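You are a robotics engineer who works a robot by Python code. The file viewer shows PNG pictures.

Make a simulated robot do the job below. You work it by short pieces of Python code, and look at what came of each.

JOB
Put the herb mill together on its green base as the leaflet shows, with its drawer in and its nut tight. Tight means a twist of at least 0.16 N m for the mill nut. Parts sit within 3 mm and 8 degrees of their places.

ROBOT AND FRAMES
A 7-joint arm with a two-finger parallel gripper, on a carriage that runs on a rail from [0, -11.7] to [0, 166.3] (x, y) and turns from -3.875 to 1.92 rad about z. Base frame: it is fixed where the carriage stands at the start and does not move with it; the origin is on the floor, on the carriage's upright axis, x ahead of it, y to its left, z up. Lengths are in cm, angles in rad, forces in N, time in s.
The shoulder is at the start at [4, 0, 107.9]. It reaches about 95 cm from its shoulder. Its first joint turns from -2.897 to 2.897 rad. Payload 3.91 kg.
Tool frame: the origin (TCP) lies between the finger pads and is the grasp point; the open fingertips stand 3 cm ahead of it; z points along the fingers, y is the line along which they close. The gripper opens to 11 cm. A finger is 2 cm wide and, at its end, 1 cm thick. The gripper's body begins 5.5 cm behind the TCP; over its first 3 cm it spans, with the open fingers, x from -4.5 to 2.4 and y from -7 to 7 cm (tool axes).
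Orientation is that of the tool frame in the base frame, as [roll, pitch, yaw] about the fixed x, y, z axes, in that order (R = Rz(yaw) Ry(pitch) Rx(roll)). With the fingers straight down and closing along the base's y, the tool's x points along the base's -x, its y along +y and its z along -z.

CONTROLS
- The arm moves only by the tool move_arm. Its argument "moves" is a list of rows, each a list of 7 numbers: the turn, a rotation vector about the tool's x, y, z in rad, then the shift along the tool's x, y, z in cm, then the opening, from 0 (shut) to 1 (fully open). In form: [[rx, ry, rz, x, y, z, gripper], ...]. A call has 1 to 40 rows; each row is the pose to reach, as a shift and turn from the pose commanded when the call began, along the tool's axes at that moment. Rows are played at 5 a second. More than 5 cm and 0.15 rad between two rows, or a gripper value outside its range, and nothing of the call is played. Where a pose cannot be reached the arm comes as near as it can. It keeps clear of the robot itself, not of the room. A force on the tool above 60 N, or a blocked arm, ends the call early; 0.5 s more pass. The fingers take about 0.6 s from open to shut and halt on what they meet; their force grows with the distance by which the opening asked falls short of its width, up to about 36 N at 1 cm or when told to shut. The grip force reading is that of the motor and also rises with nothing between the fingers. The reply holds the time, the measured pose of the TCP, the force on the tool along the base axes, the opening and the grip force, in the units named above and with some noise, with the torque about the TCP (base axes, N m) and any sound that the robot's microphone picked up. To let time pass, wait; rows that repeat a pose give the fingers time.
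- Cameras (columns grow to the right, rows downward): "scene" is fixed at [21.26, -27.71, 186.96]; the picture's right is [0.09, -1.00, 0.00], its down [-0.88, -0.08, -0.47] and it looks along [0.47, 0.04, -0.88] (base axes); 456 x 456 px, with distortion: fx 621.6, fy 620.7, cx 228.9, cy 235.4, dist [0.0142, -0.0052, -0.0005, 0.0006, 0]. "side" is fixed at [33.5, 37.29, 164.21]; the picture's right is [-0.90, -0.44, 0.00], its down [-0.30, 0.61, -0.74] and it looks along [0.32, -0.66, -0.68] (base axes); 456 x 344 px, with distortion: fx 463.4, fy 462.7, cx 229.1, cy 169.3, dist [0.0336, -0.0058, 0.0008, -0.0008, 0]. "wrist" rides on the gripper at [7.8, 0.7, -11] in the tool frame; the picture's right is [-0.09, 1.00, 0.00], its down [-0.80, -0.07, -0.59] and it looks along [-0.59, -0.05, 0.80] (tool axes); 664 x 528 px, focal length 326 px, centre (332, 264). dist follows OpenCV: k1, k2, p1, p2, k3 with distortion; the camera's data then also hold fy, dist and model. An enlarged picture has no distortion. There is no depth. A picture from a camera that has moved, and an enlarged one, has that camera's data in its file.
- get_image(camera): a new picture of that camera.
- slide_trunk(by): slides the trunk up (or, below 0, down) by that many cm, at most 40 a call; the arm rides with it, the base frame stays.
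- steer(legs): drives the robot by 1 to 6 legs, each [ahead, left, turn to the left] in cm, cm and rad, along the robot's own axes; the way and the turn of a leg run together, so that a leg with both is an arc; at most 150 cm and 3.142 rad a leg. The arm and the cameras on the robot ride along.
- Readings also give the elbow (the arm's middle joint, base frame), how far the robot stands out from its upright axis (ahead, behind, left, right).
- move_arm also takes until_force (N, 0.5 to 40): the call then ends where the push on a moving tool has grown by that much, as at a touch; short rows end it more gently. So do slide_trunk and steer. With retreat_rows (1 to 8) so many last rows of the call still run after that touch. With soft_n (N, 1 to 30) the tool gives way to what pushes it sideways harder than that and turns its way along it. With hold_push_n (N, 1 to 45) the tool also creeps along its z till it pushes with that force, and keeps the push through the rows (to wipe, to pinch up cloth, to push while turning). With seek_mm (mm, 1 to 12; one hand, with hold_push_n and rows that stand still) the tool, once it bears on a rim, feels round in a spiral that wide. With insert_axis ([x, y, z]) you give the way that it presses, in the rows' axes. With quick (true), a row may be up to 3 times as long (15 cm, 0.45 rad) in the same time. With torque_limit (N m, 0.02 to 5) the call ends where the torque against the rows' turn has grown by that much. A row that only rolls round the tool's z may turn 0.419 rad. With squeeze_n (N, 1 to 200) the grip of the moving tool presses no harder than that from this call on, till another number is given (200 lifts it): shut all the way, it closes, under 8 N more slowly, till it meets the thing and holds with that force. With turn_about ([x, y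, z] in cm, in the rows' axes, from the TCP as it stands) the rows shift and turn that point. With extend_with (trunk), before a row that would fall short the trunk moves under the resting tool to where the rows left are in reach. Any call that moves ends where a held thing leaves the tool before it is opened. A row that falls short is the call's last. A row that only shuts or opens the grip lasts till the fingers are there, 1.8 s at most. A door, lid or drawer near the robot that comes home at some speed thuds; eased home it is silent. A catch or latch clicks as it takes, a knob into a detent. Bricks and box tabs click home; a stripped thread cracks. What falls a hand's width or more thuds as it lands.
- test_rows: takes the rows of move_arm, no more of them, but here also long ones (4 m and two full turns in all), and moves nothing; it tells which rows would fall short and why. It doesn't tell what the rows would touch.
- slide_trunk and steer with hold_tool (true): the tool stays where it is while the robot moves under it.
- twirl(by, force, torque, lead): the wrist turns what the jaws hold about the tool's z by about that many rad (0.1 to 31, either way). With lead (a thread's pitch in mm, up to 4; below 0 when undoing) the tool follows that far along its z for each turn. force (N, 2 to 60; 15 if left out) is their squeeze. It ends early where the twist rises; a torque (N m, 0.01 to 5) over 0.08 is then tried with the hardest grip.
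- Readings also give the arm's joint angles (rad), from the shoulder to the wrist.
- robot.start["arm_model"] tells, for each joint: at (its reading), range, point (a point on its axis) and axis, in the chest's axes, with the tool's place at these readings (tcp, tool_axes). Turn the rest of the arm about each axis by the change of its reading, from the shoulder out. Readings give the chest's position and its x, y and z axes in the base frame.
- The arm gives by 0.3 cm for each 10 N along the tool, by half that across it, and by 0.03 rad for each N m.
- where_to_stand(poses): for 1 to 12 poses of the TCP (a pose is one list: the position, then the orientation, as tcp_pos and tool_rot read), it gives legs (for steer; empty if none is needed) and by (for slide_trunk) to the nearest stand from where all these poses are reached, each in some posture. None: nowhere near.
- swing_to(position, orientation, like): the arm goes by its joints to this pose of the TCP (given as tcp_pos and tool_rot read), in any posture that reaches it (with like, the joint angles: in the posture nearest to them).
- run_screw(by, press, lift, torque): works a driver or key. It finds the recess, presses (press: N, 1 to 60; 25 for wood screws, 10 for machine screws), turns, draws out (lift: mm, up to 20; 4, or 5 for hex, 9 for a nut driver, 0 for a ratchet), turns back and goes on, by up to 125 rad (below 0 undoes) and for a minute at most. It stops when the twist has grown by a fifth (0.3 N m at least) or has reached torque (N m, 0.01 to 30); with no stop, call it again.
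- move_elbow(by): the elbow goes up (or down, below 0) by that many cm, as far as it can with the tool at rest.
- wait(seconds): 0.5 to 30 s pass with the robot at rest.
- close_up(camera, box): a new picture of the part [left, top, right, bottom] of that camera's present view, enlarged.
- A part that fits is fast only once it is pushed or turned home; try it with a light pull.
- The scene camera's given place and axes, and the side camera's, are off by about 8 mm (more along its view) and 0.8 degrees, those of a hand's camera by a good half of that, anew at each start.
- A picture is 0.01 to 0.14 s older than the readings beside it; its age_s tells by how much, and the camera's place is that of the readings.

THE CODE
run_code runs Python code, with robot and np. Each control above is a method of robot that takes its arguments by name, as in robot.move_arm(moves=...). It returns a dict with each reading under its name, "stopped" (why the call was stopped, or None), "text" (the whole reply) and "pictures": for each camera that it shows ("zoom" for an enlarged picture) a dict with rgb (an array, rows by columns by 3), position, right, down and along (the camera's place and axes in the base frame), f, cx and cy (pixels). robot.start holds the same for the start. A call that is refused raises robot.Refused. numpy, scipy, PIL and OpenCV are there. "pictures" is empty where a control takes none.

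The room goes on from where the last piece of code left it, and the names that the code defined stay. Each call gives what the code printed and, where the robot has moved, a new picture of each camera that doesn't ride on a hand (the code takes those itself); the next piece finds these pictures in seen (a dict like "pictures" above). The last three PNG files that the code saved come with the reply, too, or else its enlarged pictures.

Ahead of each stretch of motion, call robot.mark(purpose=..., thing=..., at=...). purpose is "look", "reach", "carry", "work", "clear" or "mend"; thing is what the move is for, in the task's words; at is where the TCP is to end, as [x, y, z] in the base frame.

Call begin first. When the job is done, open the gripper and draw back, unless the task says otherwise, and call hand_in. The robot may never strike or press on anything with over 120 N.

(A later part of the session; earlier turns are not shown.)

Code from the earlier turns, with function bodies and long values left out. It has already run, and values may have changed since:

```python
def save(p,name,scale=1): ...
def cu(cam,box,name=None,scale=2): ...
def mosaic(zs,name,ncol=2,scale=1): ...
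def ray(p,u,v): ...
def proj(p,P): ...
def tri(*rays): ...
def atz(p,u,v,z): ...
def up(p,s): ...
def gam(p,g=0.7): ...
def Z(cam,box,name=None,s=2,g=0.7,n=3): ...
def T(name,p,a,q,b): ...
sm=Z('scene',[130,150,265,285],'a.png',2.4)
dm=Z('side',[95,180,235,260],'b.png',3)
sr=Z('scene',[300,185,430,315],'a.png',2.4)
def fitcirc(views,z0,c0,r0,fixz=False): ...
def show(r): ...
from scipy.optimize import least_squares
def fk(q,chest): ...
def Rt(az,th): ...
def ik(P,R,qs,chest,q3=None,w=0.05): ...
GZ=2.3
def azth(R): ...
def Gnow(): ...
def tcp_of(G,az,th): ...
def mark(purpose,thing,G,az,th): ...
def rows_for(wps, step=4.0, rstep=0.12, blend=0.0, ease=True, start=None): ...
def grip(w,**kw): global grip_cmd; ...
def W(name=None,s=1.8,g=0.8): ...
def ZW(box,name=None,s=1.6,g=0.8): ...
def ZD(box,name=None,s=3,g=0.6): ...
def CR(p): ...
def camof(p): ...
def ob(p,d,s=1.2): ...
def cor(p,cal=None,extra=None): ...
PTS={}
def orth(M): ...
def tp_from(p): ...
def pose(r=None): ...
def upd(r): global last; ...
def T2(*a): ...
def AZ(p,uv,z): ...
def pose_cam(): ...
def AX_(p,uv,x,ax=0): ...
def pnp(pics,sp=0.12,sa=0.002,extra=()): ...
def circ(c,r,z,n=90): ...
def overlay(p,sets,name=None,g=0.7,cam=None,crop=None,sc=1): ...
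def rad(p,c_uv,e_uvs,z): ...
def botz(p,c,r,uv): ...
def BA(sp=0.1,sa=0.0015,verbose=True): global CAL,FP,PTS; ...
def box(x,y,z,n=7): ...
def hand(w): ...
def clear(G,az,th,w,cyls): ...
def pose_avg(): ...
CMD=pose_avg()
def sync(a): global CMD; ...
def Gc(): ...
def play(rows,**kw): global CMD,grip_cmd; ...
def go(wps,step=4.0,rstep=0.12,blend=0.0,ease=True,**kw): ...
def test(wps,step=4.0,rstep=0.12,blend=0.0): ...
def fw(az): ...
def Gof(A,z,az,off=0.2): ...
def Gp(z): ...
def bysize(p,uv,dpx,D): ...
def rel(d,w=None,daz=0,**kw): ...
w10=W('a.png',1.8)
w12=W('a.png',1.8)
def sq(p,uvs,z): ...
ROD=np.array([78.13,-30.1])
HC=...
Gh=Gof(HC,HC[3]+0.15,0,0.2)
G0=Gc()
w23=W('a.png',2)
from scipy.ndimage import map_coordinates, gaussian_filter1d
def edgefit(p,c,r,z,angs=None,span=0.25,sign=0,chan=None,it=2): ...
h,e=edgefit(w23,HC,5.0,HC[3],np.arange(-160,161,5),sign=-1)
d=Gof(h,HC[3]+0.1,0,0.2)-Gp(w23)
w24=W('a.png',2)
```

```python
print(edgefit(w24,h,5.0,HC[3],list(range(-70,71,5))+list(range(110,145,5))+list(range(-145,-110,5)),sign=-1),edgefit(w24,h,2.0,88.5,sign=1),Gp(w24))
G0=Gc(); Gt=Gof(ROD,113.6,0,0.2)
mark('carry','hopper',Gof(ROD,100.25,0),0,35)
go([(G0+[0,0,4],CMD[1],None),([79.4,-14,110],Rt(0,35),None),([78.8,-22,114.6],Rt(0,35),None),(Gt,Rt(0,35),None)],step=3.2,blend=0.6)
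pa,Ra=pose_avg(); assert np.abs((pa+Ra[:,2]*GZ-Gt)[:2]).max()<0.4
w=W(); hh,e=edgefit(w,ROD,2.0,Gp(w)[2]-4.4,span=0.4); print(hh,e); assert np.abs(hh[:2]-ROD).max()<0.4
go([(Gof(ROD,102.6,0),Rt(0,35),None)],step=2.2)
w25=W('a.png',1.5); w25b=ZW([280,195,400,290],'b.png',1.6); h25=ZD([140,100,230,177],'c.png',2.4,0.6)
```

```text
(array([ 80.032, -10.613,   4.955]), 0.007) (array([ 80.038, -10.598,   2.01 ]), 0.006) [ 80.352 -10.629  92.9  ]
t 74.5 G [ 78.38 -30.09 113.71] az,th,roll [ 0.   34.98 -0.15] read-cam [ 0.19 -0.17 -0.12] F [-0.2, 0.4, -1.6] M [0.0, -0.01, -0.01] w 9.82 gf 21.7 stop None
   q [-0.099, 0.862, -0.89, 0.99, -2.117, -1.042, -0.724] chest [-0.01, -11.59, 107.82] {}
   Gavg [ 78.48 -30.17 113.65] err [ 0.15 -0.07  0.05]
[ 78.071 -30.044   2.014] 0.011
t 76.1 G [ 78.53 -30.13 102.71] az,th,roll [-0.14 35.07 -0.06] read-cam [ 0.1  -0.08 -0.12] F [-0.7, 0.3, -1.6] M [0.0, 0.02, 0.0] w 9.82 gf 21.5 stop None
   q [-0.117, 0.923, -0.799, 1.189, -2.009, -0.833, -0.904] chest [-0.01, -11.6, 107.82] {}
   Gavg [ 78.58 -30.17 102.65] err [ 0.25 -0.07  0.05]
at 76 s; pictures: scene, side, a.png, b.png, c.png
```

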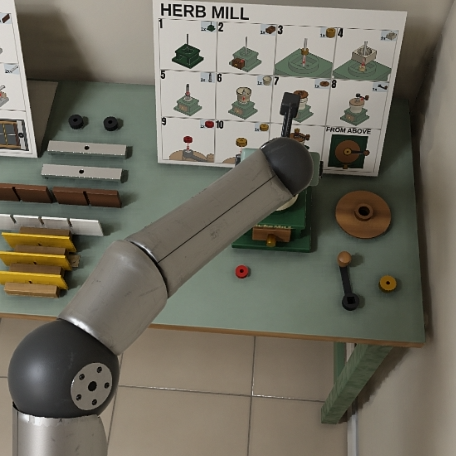

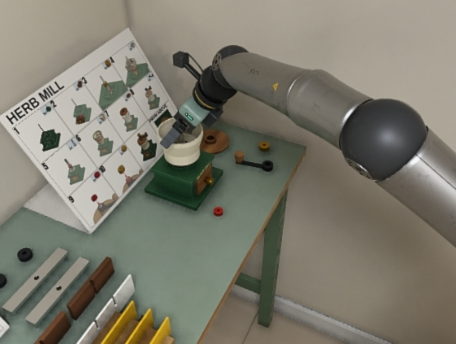

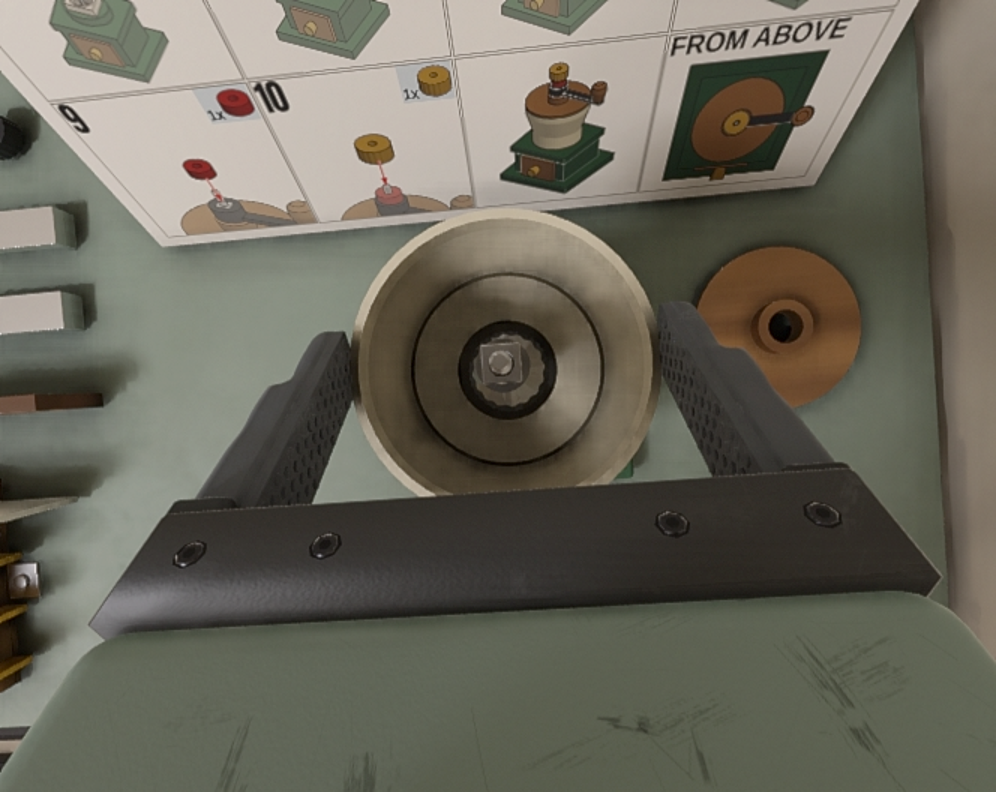

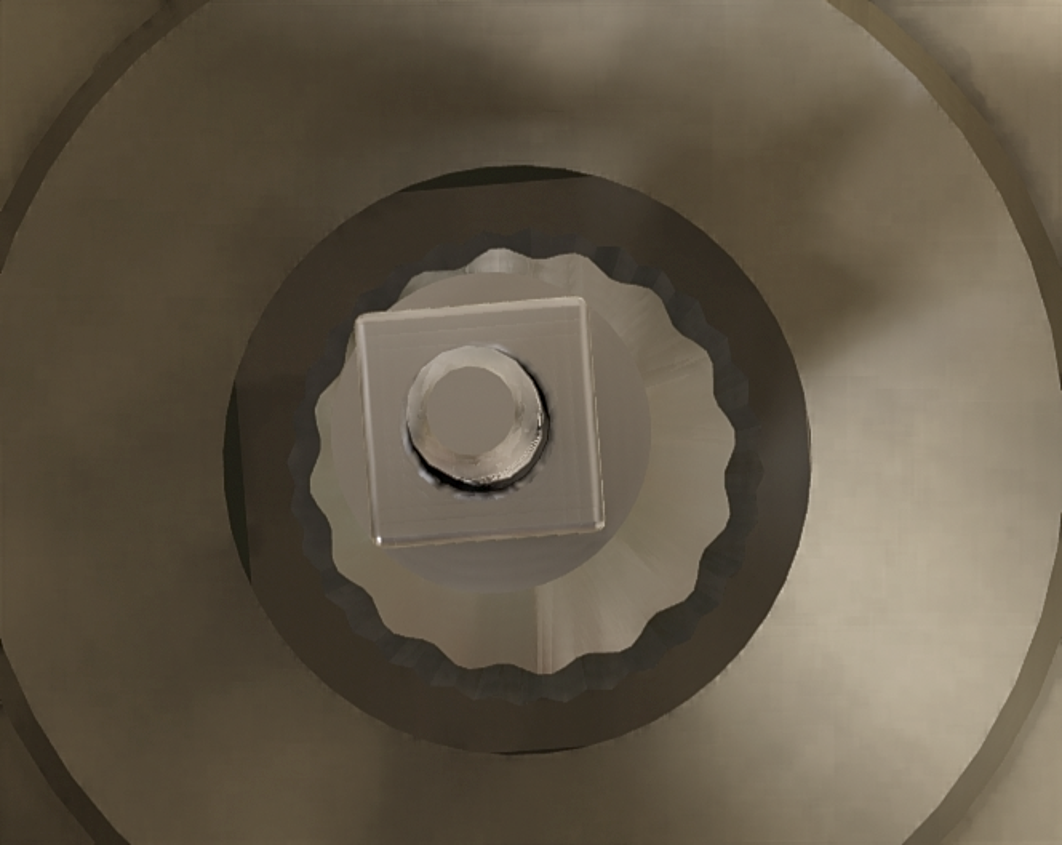

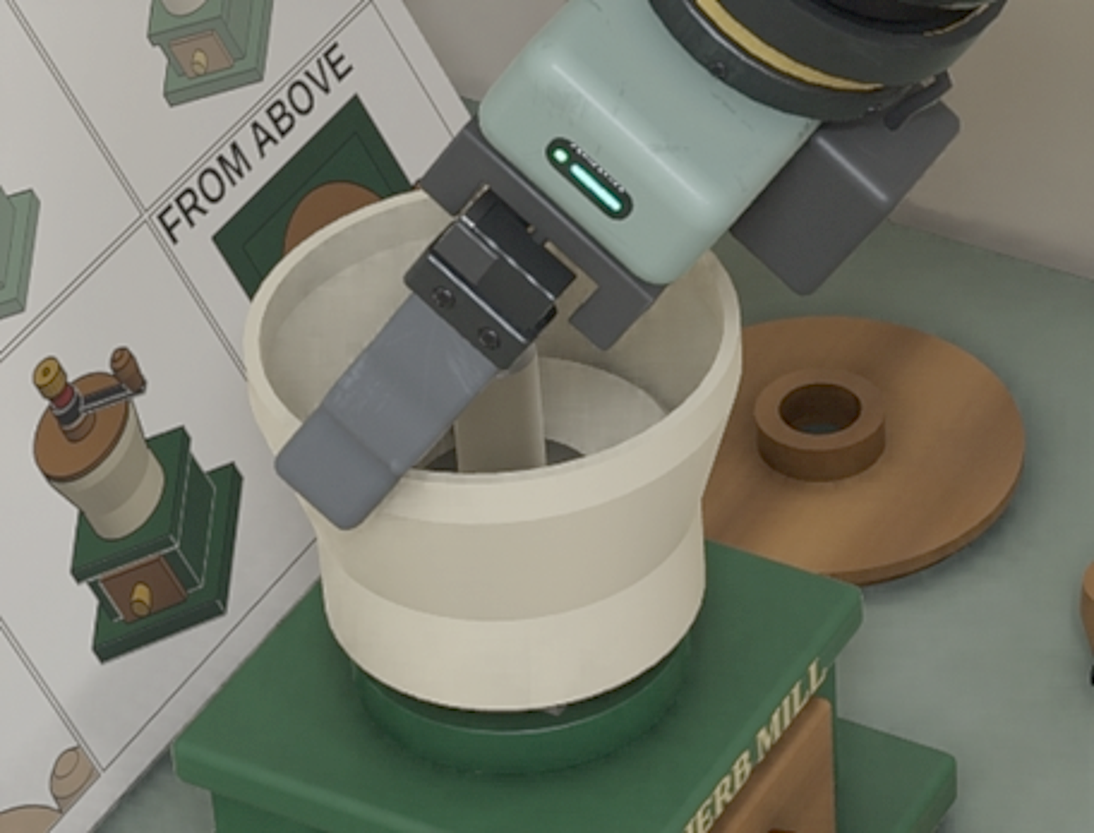

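```python
gz=Gp(w25b)[2]
hh,e=edgefit(w25b,ROD,2.0,gz-4.4,span=0.15,sign=1); print(hh,e)
print(edgefit(w25,ROD,5.0,gz-0.04,list(range(-70,71,5))+list(range(110,145,5))+list(range(-145,-110,5)),span=0.15))
print(AZ(w25b,(470,411),105.03),AZ(w25b,(526,467),95.56))
print(AZ(w25b,(490,183),95.56),AZ(w25b,(540,749),95.56),AZ(w25b,(243,480),95.56),AZ(w25b,(808,435),95.56))
print(sq(w25b,[(354,315),(587,295),(606,529),(373,549)],103.3))
```

```text
[ 78.195 -30.119   2.022] 0.001
(array([ 78.212, -30.113,   4.956]), 0.004)
[ 78.215 -30.144 105.03 ] [ 78.229 -30.112  95.56 ]
[ 80.46  -30.006  95.56 ] [ 76.019 -30.047  95.56 ] [ 78.306 -27.885  95.56 ] [ 78.3   -32.318  95.56 ]
(array([ 78.243, -30.11 , 103.3  ]), np.float64(0.17121508116125003), np.float64(1.2041423427199276))
at 76 s; pictures: none, as the robot has not moved
```

```python
rel([0.10,-0.02,-0.75],step=0.35)
w26b=ZW([280,195,400,290],'b.png',1.6); gz=Gp(w26b)[2]
hh,e=edgefit(w26b,ROD,2.0,gz-4.4,span=0.2,sign=1); print(hh,e)
cc,e=edgefit(w26b,hh[:2],1.63,95.7,list(range(-180,-20,3))+list(range(90,180,3)),span=0.22,sign=-1,it=1); c0,_=edgefit(w25b,[78.23,-30.11],1.63,95.7,list(range(-180,-20,3))+list(range(90,180,3)),span=0.22,sign=-1,it=1); print(cc,c0,e)
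d=cc[:2]+(np.array([78.235,-30.105])-c0[:2])-hh[:2]; print(d); assert np.abs(d).max()<0.2
G0=Gc()
go([(G0+[d[0],d[1],-0.15],CMD[1],None),(G0+[d[0],d[1],-1.9],CMD[1],None)],step=0.22,until_force=5)
h27=ZD([140,100,230,177],'c.png',2.4,0.6)
```

```text
t 77.3 G [ 78.43 -30.21 101.7 ] az,th,roll [-0.03 35.02 -0.1 ] read-cam [ 0.18 -0.06 -0.07] F [0.3, -0.3, -1.0] M [-0.02, 0.01, 0.02] w 9.82 gf 21.9 stop None
   q [-0.113, 0.93, -0.792, 1.196, -1.998, -0.82, -0.918] chest [0.01, -11.61, 107.82] {}
   Gavg [ 78.52 -30.24 101.66] err [ 0.09 -0.12 -0.19]
[ 78.088 -30.202   2.022] 0.001
[ 78.141 -30.11    1.607] [ 78.275 -30.077   1.623] 0.03
[0.014 0.064]
t 79.9 G [ 78.43 -30.16 100.38] az,th,roll [-0.09 35.11 -0.02] read-cam [ 0.1   0.06 -0.16] F [-0.3, 0.8, 1.3] M [0.04, 0.0, 0.01] w 9.82 gf 21.9 stop stopped in row 10: the force on the tool changed by as much as was asked; the commanded pose now lies on the row's line, as far along as the tool got
   q [-0.113, 0.941, -0.777, 1.213, -1.981, -0.794, -0.941] chest [-0.01, -11.6, 107.81] {'stopped in row 10': "the force on the tool changed by as much as was asked; the commanded pose now lies on the row's line, as far along as the tool got"}
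at 80 s; pictures: scene, side, b.png, c.png
```

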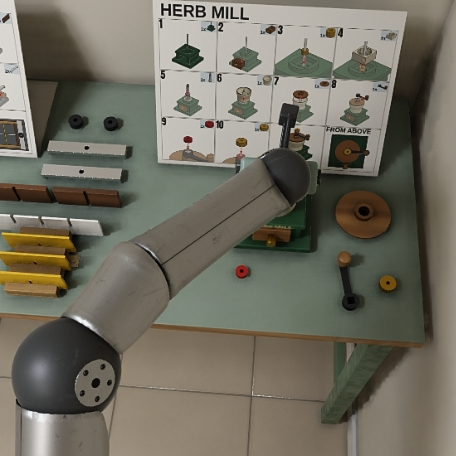

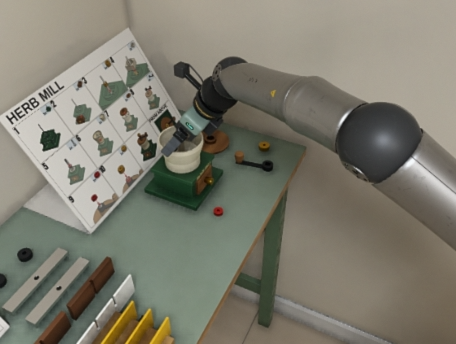

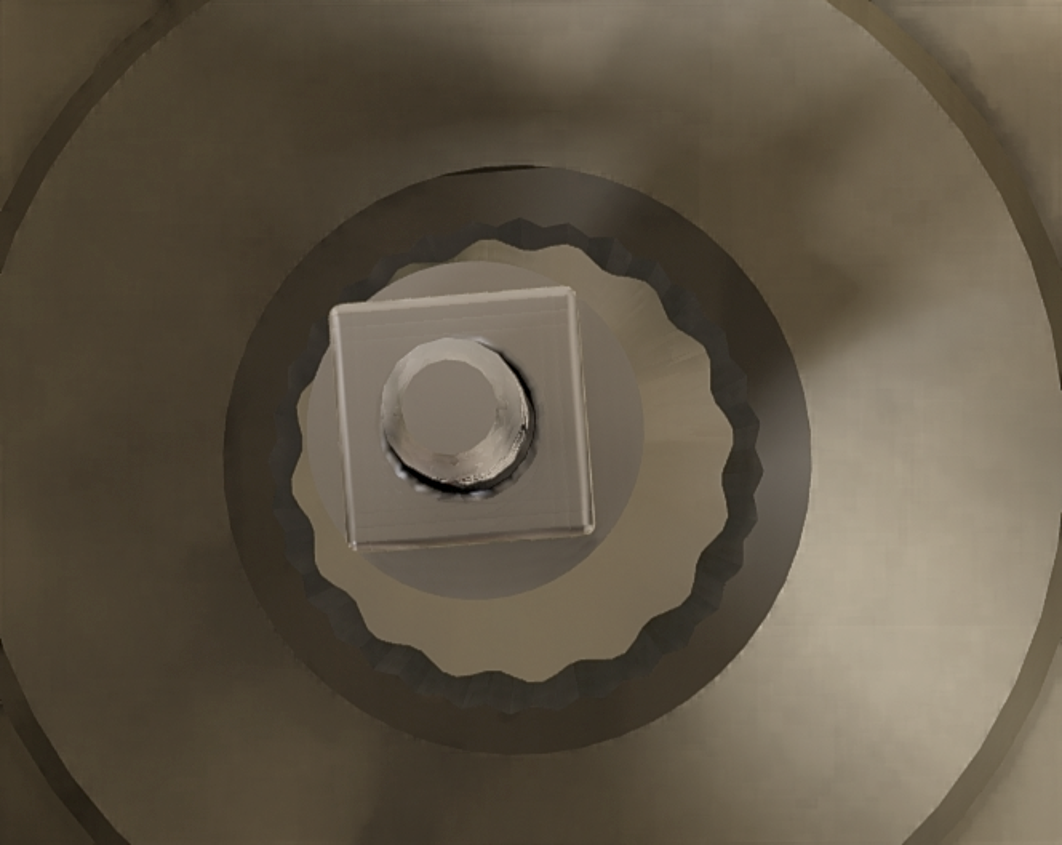

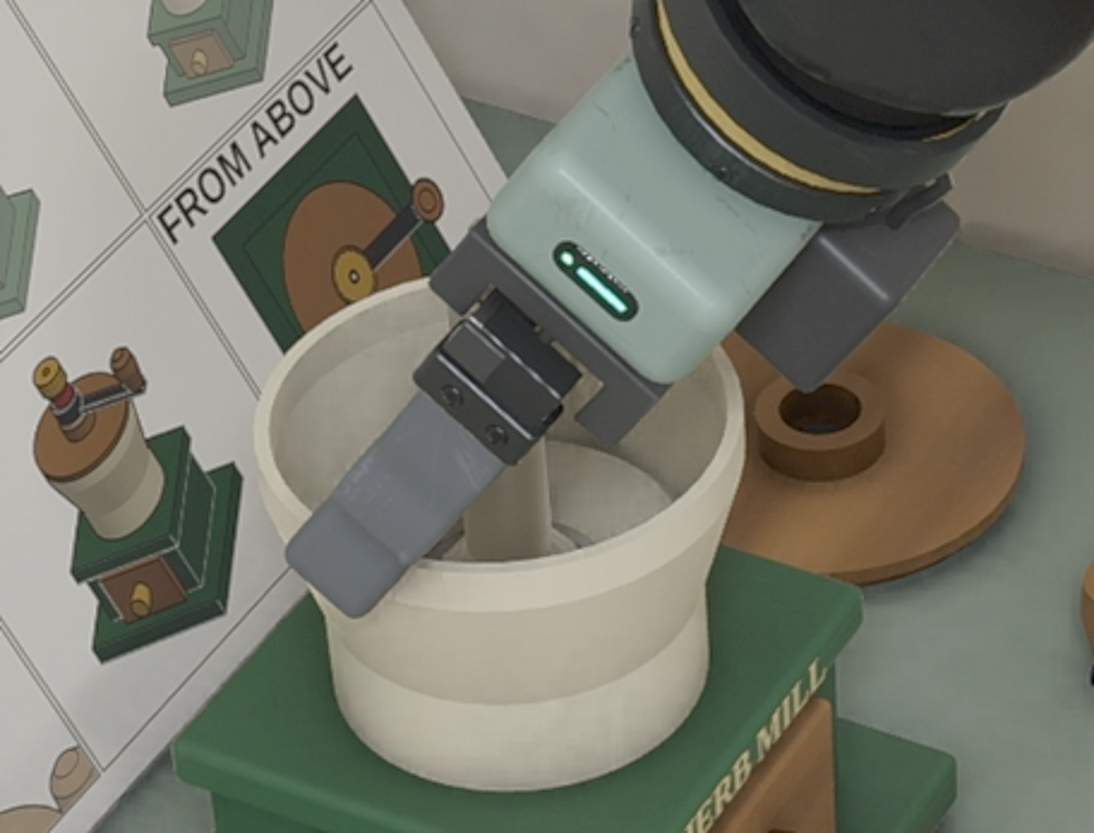

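```python
LT=PTS['lid_top']
print('boss',rad(h27,(820,408),[(755,410),(885,410),(779,408),(861,408)],LT[2])); c=AZ(h27,(820,408),LT[2]); print(botz(h27,c,1.6,(820,481)))
print(fitcirc([(cor(h27),[(618,452),(820,316),(1024,438)]),(cor(w12),[(904,362),(1040,235),(1175,362),(1038,496)]),(cor(sr),[(300,235),(520,45),(764,255)])],86.7,LT,5))
Gl=Gof(LT,LT[2]+0.35,-20,0.2)
print(clear(Gl,-20,38,4.6,dict(hop=(78.1,-30.1,5.05,100.3),base=(78.1,-30.1,7.7,93.4))))
G0=Gc()
wps=[(G0+[-0.3,0,7.5],CMD[1],11),([78.5,-43,106],Rt(-15,38),6),(Gl+[-0.3,0,9],Rt(-20,38),4.6),(Gl+[0,0,2.3],Rt(-20,38),4.6)]
test(wps,blend=0.5)
```

```text
boss (array([ 79.816, -46.647,  87.775]), array([1.592, 1.598, 1.005, 1.005]))
[86.78]
(array([ 79.856, -46.656,   5.024,  86.698]), np.float64(0.05688395209922348))
({'hop': 4.1, 'base': 1.5}, 'ymin', np.float64(-51.2))
every row is in reach
at 80 s; pictures: scene, side
```

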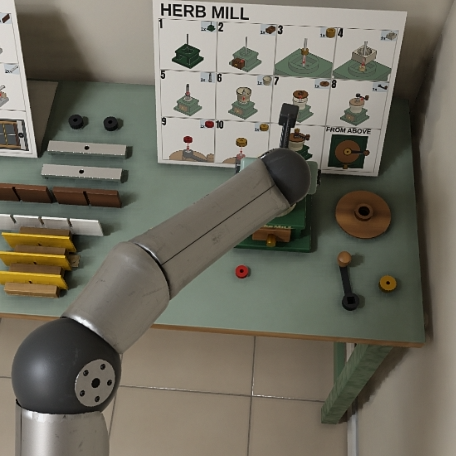

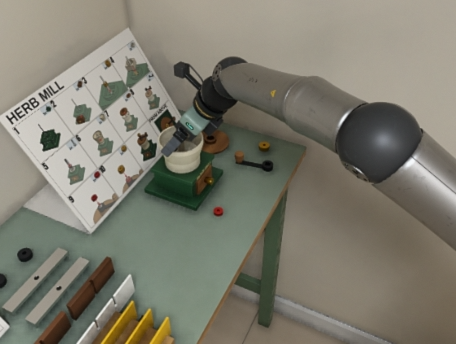

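```python
mark('clear','hopper',G0+[-0.3,0,7.5],0,35)
grip(11)
mark('reach','lid',Gl,-20,38)
go([(G0+[-0.3,0,7.7],CMD[1],11),([78.3,-41,108],Rt(-12,38),7),(Gl+[-0.3,0,10],Rt(-20,38),4.6),(Gl+[0,0,2.3],Rt(-20,38),4.6)],step=3.4,blend=0.5)
w28=W('a.png',1.8); h28=ZD([140,100,230,177],'c.png',2.0,0.6)
```

```text
t 80.5 G [ 78.43 -30.14 100.37] az,th,roll [-0.09 35.1  -0.03] read-cam [ 0.09  0.04 -0.16] F [-0.7, 0.0, 0.9] M [-0.02, 0.02, 0.01] w 10.98 gf 0.0 stop None
   q [-0.113, 0.941, -0.777, 1.213, -1.981, -0.794, -0.941] chest [-0.01, -11.6, 107.82] {'mean force': [0.05, -0.19, 0.17]}
t 83.6 G [ 80.06 -46.66  90.64] az,th,roll [-20.05  37.67   0.02] read-cam [ 0.03 -0.1  -0.12] F [0.3, -0.1, -0.1] M [0.0, 0.0, 0.0] w 4.62 gf 0.1 stop None
   q [0.14, 1.255, -0.815, 0.89, -1.915, -0.686, -0.674] chest [-0.02, -11.6, 107.82] {}
   Gavg [ 80.07 -46.71  90.58] err [0.08 0.   0.15]
at 84 s; pictures: scene, side, a.png, c.png
```

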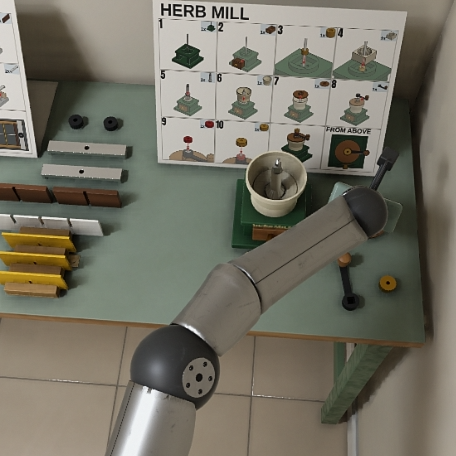

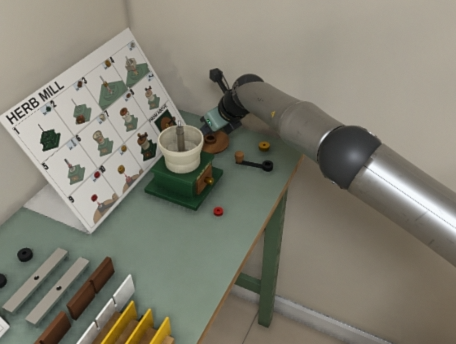

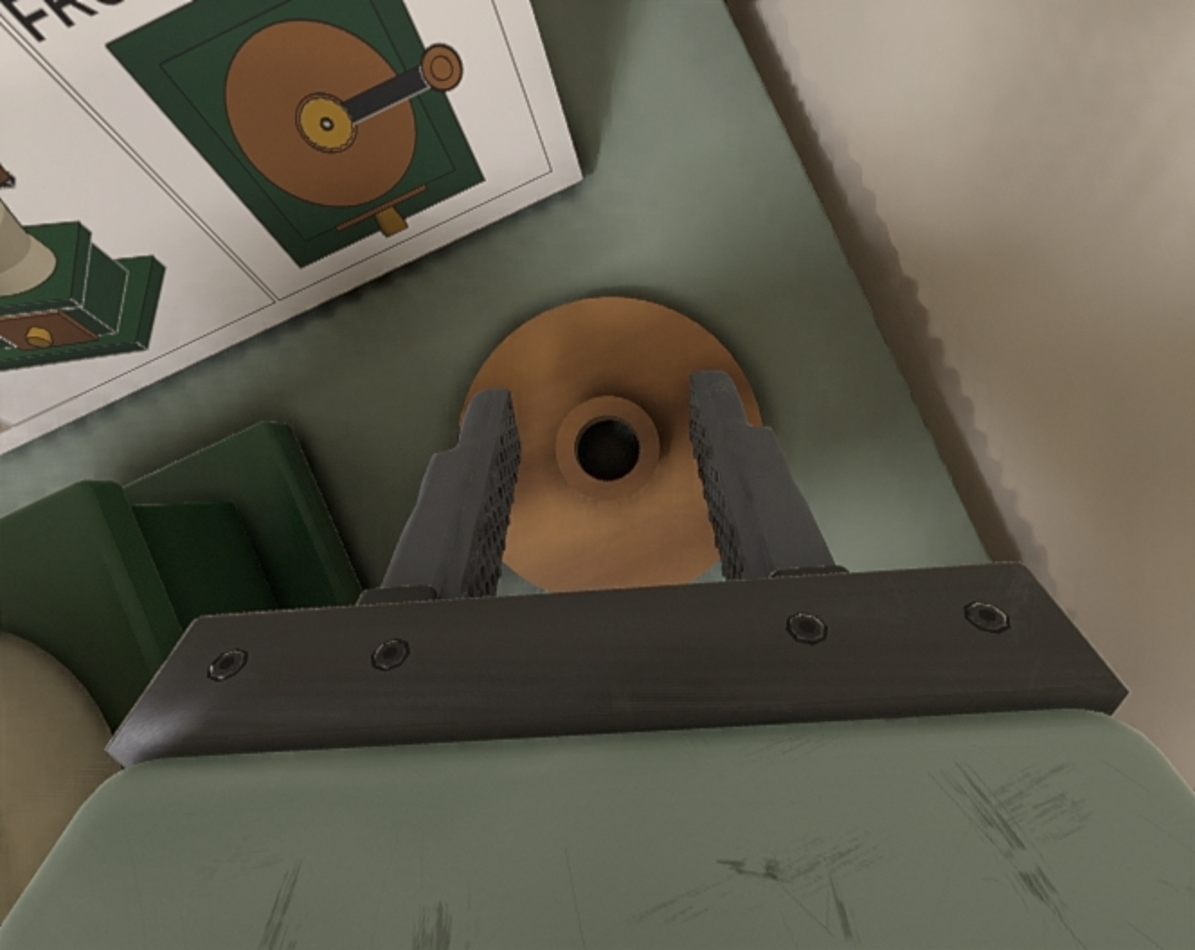

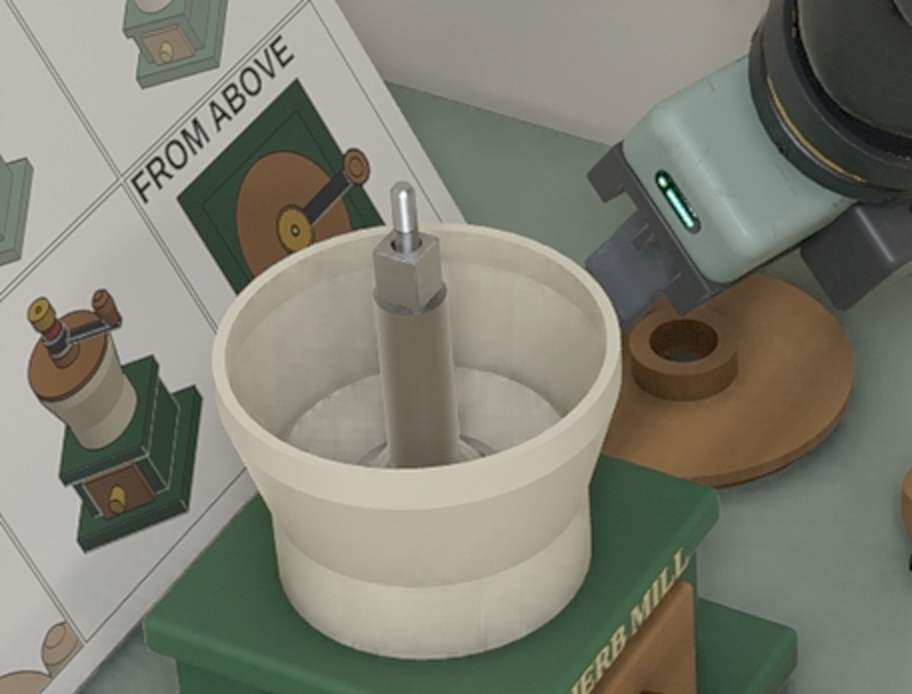

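```python
w28b=ZW([265,190,410,305]); b,e=edgefit(w28b,AZ(w28,(607,447),LT[2]),1.0,LT[2],span=0.15,sign=1); print(b,e)
d=Gof(b,LT[2]+0.42,-20,0.2)-Gp(w28b); d[2]+=0.06; print(d); assert np.abs(d[:2]).max()<0.35
rel(d,4.2,step=1.1)
grip(0,squeeze_n=25)
w29b=ZW([280,195,400,290],'a.png',1.4)
G0=Gc(); Gt=Gof(ROD,108.3,-20,0.2)+[-0.1,0,0]
mark('carry','lid',Gof(ROD,102.1,-20),-20,38)
go([(G0+[-0.3,0.3,13],CMD[1],None),([78.8,-41,108.6],Rt(-20,38),None),([78.3,-33,109],Rt(-20,38),None),(Gt,Rt(-20,38),None)],step=3.2,blend=0.6)
w30b=ZW([280,195,400,290],'b.png',1.6)
```

```text
[ 79.707 -46.525   1.035] 0.002
[-0.163  0.071 -2.384]
t 84.6 G [ 79.87 -46.65  88.11] az,th,roll [-20.03  37.77   0.09] read-cam [ 0.09  0.02 -0.03] F [-0.3, -0.6, 1.7] M [0.06, 0.03, -0.02] w 4.32 gf 0.1 stop None
   q [0.138, 1.276, -0.791, 0.911, -1.888, -0.646, -0.712] chest [-0.01, -11.6, 107.82] {}
   Gavg [ 79.91 -46.64  88.1 ] err [0.08 0.   0.06]
t 85.6 G [ 79.86 -46.63  88.11] az,th,roll [-20.02  37.84   0.03] read-cam [ 0.1   0.01 -0.03] F [-0.4, 0.0, 1.0] M [-0.01, 0.0, 0.04] w 2.88 gf 21.6 stop None
   q [0.138, 1.274, -0.789, 0.913, -1.885, -0.644, -0.716] chest [-0.01, -11.6, 107.82] {'mean force': [0.08, 0.07, 0.75]}
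t 88.5 G [ 78.17 -29.96 108.33] az,th,roll [-19.99  37.78   0.07] read-cam [ 0.1  -0.14 -0.08] F [0.4, -0.3, -0.1] M [0.0, 0.01, -0.02] w 2.88 gf 21.8 stop None
   q [-0.3, 0.925, -1.044, 1.199, -2.107, -0.796, -0.429] chest [-0.01, -11.61, 107.82] {}
   Gavg [ 78.22 -30.03 108.29] err [ 0.    0.14 -0.01]
at 88 s; pictures: scene, side, a.png, b.png
```

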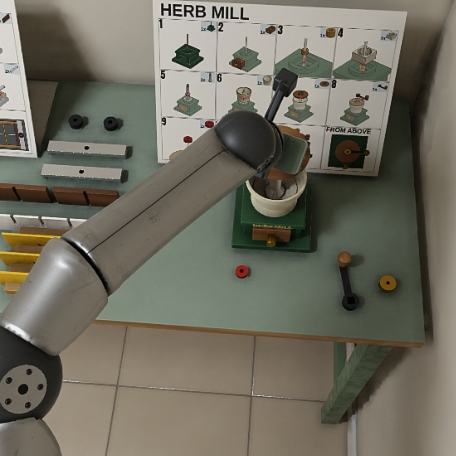

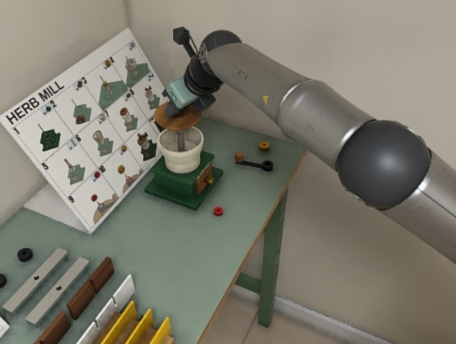

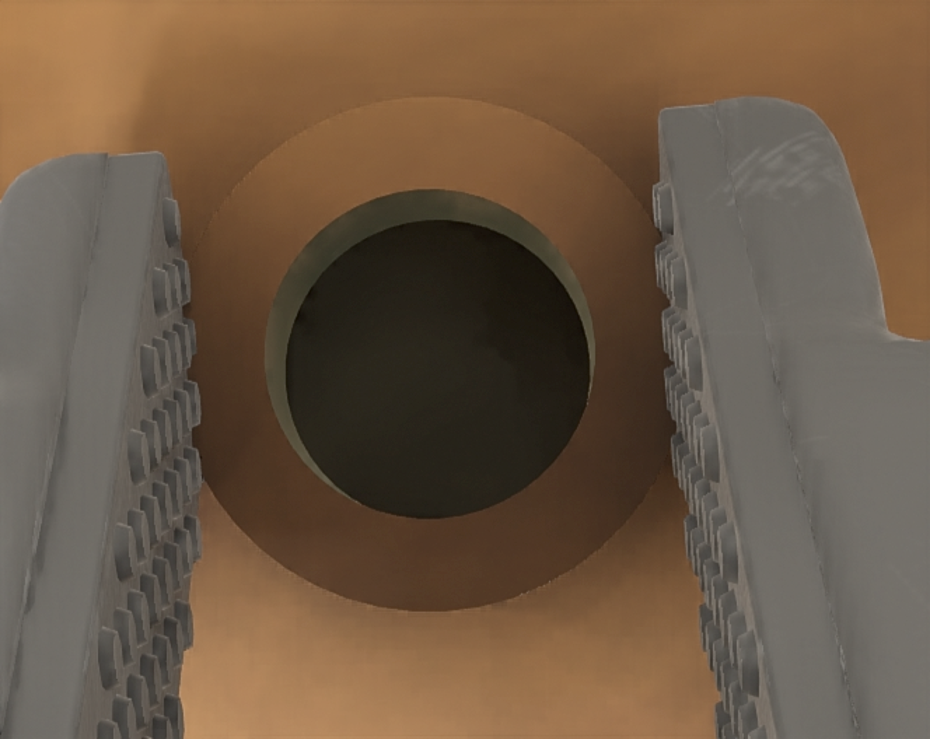

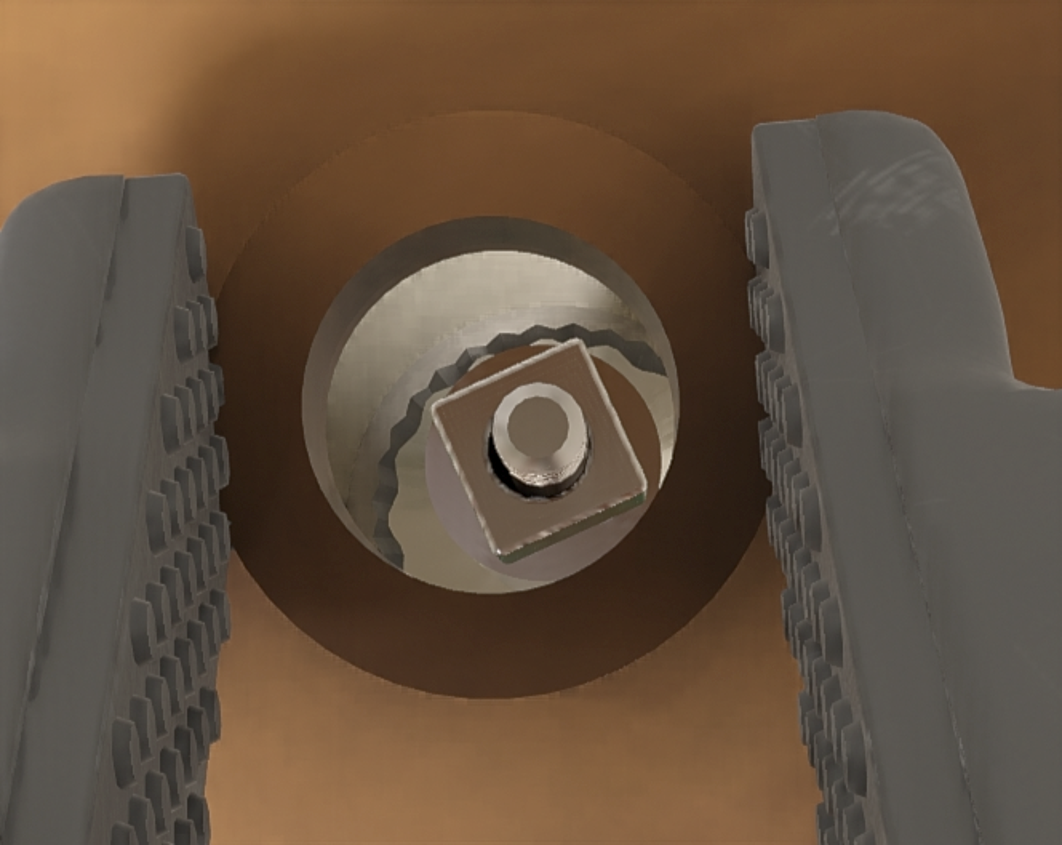

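```python
gz=Gp(w30b)[2]; d=AZ(w30b,(538,426),105.03)-AZ(w30b,(491.5,405),gz-0.35); print(d)
rel([d[0],d[1],-2.35],step=0.8)
w31b=ZW([280,195,400,290],'b.png',1.6); h31=ZD([140,100,230,177],'c.png',2.0,0.6)
```

```text
[ 0.064 -0.219 -2.952]
t 89.7 G [ 78.25 -30.08 105.9 ] az,th,roll [-19.94  37.82   0.1 ] read-cam [ 0.1  -0.19 -0.17] F [-0.3, -1.1, -0.2] M [-0.01, -0.02, 0.0] w 2.88 gf 21.8 stop None
   q [-0.293, 0.942, -1.016, 1.229, -2.079, -0.75, -0.466] chest [-0.01, -11.6, 107.82] {}
   Gavg [ 78.29 -30.18 105.82] err [ 0.01  0.21 -0.13]
at 90 s; pictures: scene, side, b.png, c.png
```

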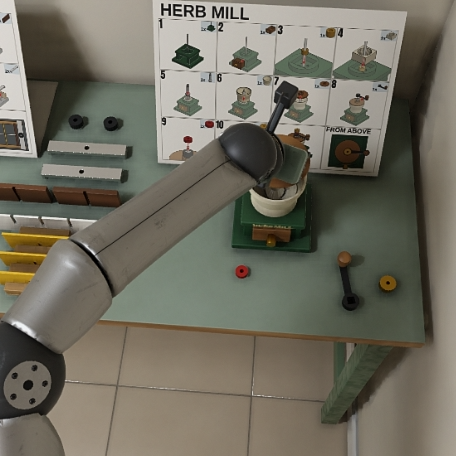

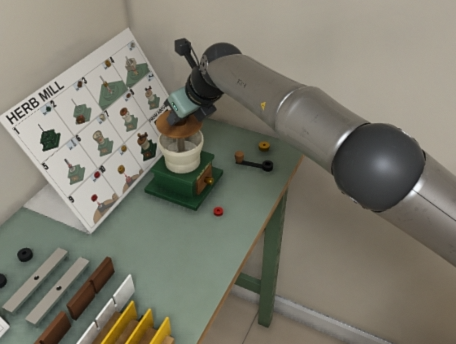

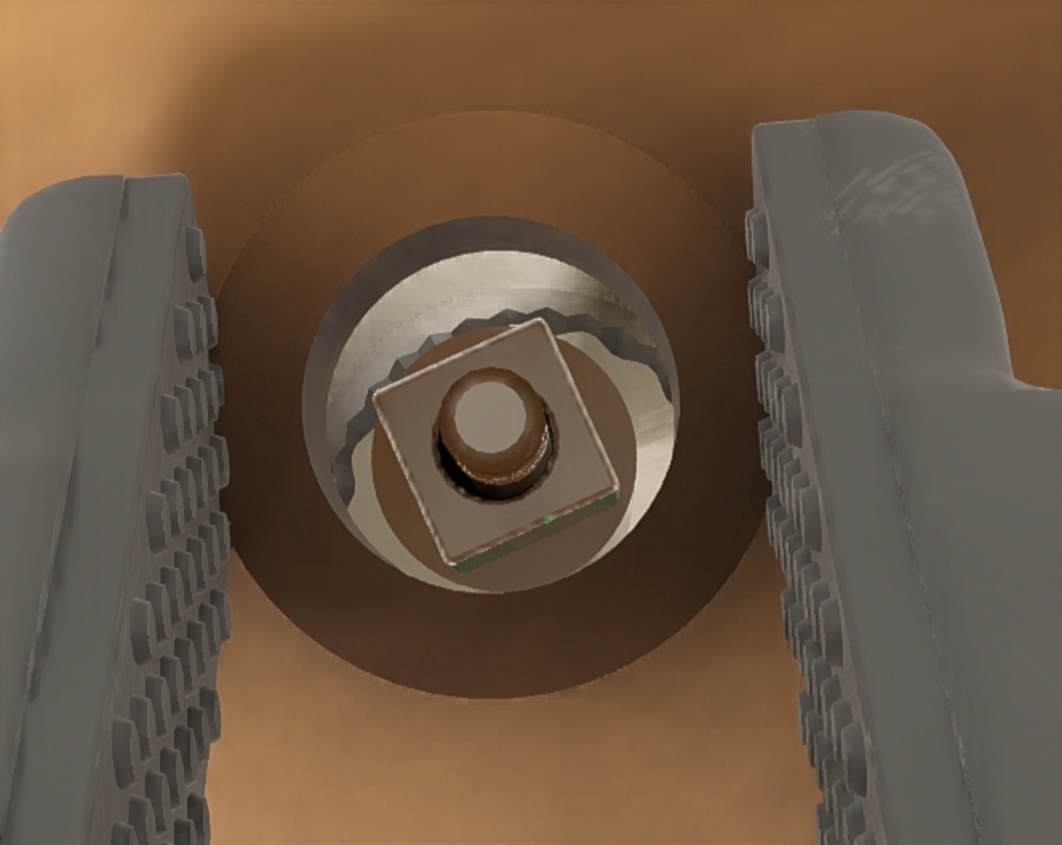

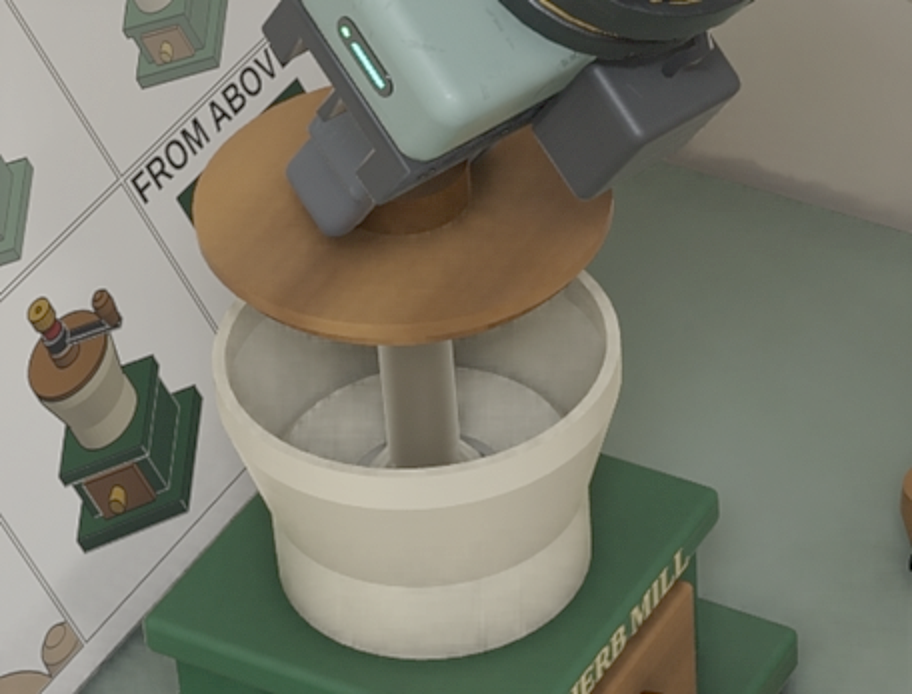

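```python
gz=Gp(w31b)[2]; hole=AZ(w31b,(491.5,405),gz-0.35); d1=AZ(w31b,(490,417),105.03)-hole; d2=AZ(w31b,(504,457),101.7)-hole; print(d1,d2)
print(edgefit(h28,ROD,5.0,100.25,list(range(-100,0,4))+list(range(-150,-100,4)),span=0.2),edgefit(h28,ROD,4.7,100.25,list(range(30,200,4)),span=0.12),AZ(h28,(402,186),105.03))
d=(d1+d2)/2; G0=Gc()
go([(G0+[d[0],d[1],-0.4],CMD[1],None),(G0+[d[0],d[1],-4.15],CMD[1],None)],step=0.35,until_force=5)
w32b=ZW([280,195,400,290],'b.png',1.6); h32=ZD([140,100,230,177],'c.png',2.4,0.6)
```

```text
[-0.002  0.035 -0.523] [ 0.054  0.065 -3.853]
(array([ 78.095, -29.948,   5.028]), 0.008) (array([ 78.078, -29.995,   4.699]), 0.009) [ 78.086 -30.067 105.03 ]
t 92.8 G [ 78.35 -30.26 102.19] az,th,roll [-19.95  37.73   0.08] read-cam [ 0.11 -0.06  0.1 ] F [0.6, -0.4, -0.4] M [-0.02, 0.0, -0.01] w 2.89 gf 22.1 stop stopped in row 13: the force on the tool changed by as much as was asked; the commanded pose now lies on the row's line, as far along as the tool got
   q [-0.283, 0.97, -0.974, 1.267, -2.035, -0.686, -0.515] chest [-0.01, -11.6, 107.81] {'stopped in row 13': "the force on the tool changed by as much as was asked; the commanded pose now lies on the row's line, as far along as the tool got"}
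at 93 s; pictures: scene, side, b.png, c.png
```

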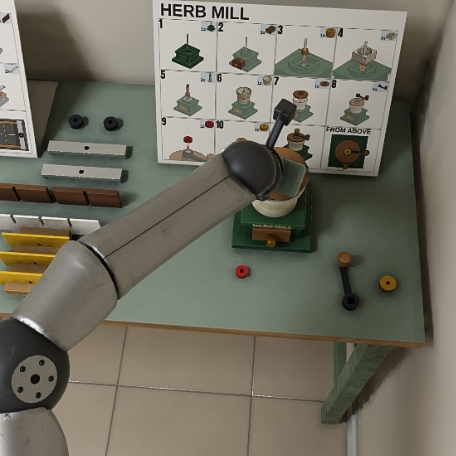

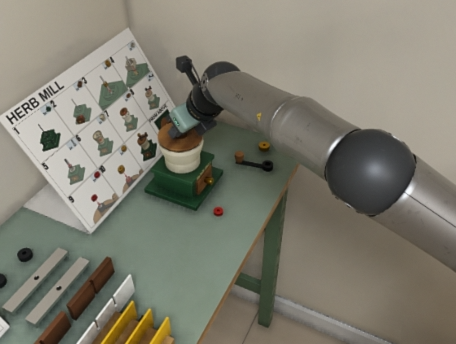

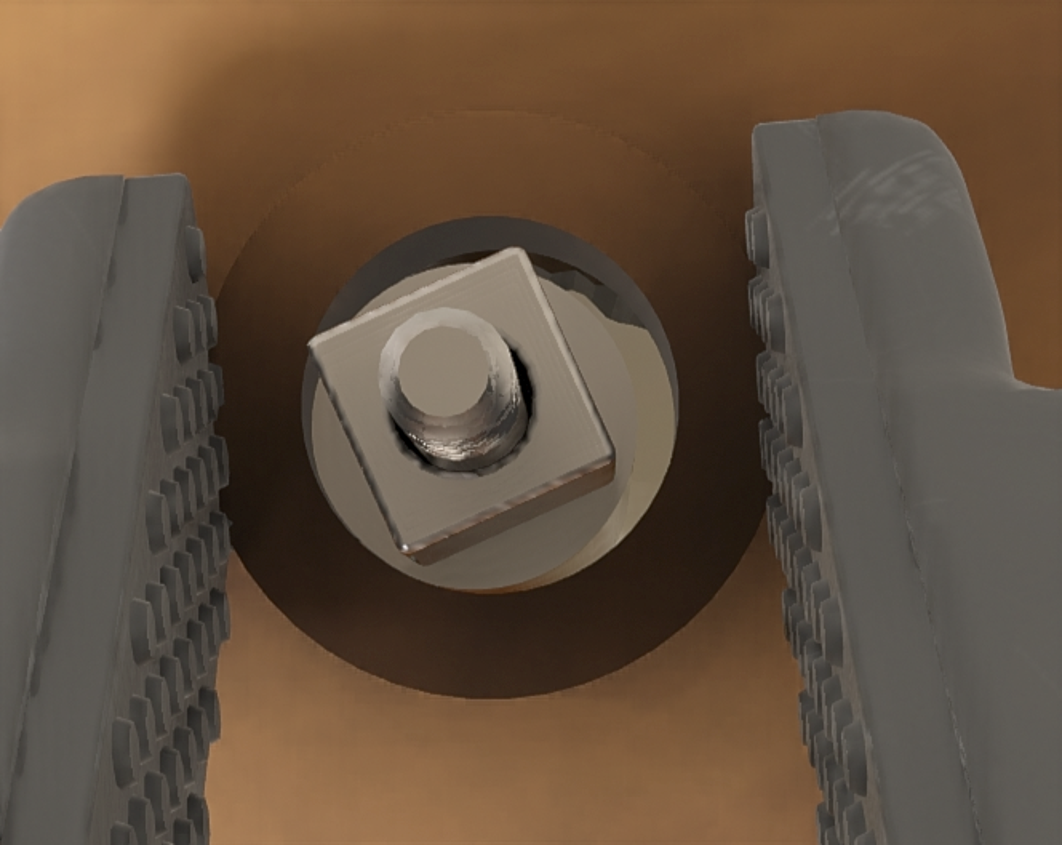

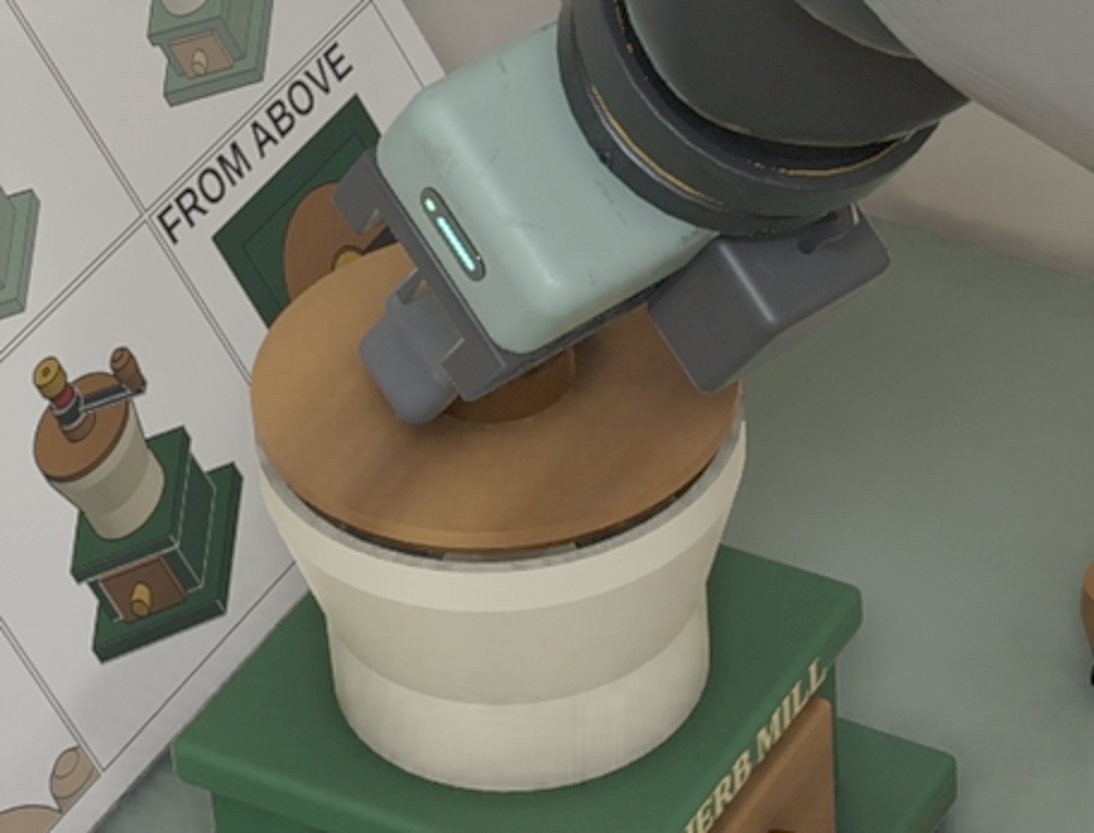

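```python
gz=Gp(w32b)[2]; hole=AZ(w32b,(491.5,405),gz-0.33); print('tip-hole',AZ(w32b,(443,372),105.03)-hole,'shoulder-hole',AZ(w32b,(473,425),101.7)-hole)
print('hopper',edgefit(h32,[78.09,-29.97],5.0,100.25,list(range(10,150,3)),span=0.12,sign=1))
for z in (100.45,100.55,100.65): print('lid under edge',z,edgefit(h32,[78.1,-30.2],5.0,z,list(range(40,190,3)),span=0.25,sign=-1,chan=[1,0,-1]))
print('lid far edge',edgefit(h32,[78.1,-30.2],5.0,100.95,list(range(-25,30,2)),span=0.25,sign=-1,chan=[1,0,-1]))
s32=Z('scene',[240,145,320,225],'a.png',2,0.6)
```

```text
tip-hole [-0.116  0.133  3.17 ] shoulder-hole [-0.041  0.138 -0.16 ]
hopper (array([ 78.078, -30.042,   5.047]), 0.011)
lid under edge 100.45 (array([ 78.337, -30.407,   4.997]), 0.016)
lid under edge 100.55 (array([ 78.271, -30.295,   4.98 ]), 0.015)
lid under edge 100.65 (array([ 78.196, -30.181,   4.97 ]), 0.017)
lid far edge (array([ 78.625, -30.372,   4.76 ]), 0.012)
at 93 s; pictures: a.png
```

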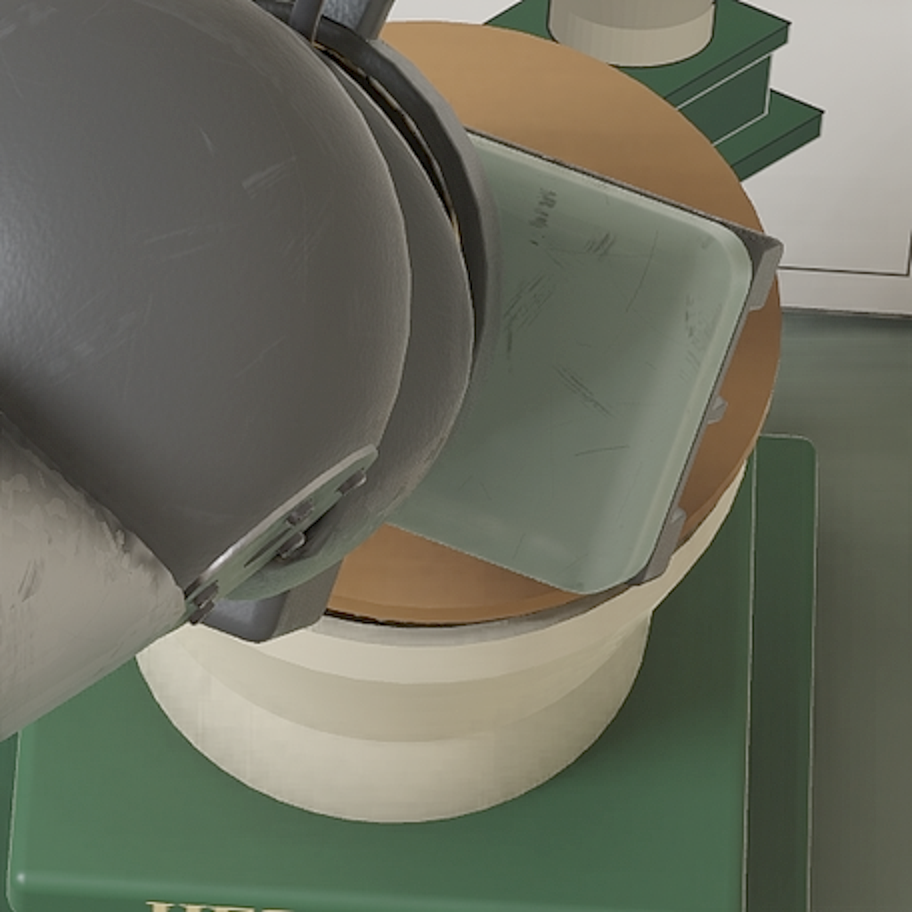

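```python
G0=Gc()
go([(G0+[-0.12,0.19,0.02],CMD[1],None),(G0+[-0.12,0.19,-0.65],CMD[1],None)],step=0.12,until_force=5)
w33b=ZW([280,195,400,290],'b.png',1.6); h33=ZD([140,100,230,177],'c.png',2.4,0.6)
```

```text
t 94.8 G [ 78.08 -30.04 101.82] az,th,roll [-19.99  37.75   0.  ] read-cam [ 0.37 -0.09 -0.05] F [-0.1, 0.0, 2.5] M [0.07, 0.08, 0.0] w 2.89 gf 21.5 stop None
   q [-0.29, 0.97, -0.969, 1.281, -2.028, -0.675, -0.52] chest [-0.02, -11.6, 107.82] {}
   Gavg [ 78.27 -30.07 101.8 ] err [-0.02  0.03  0.2 ]
at 95 s; pictures: scene, side, b.png, c.png
```

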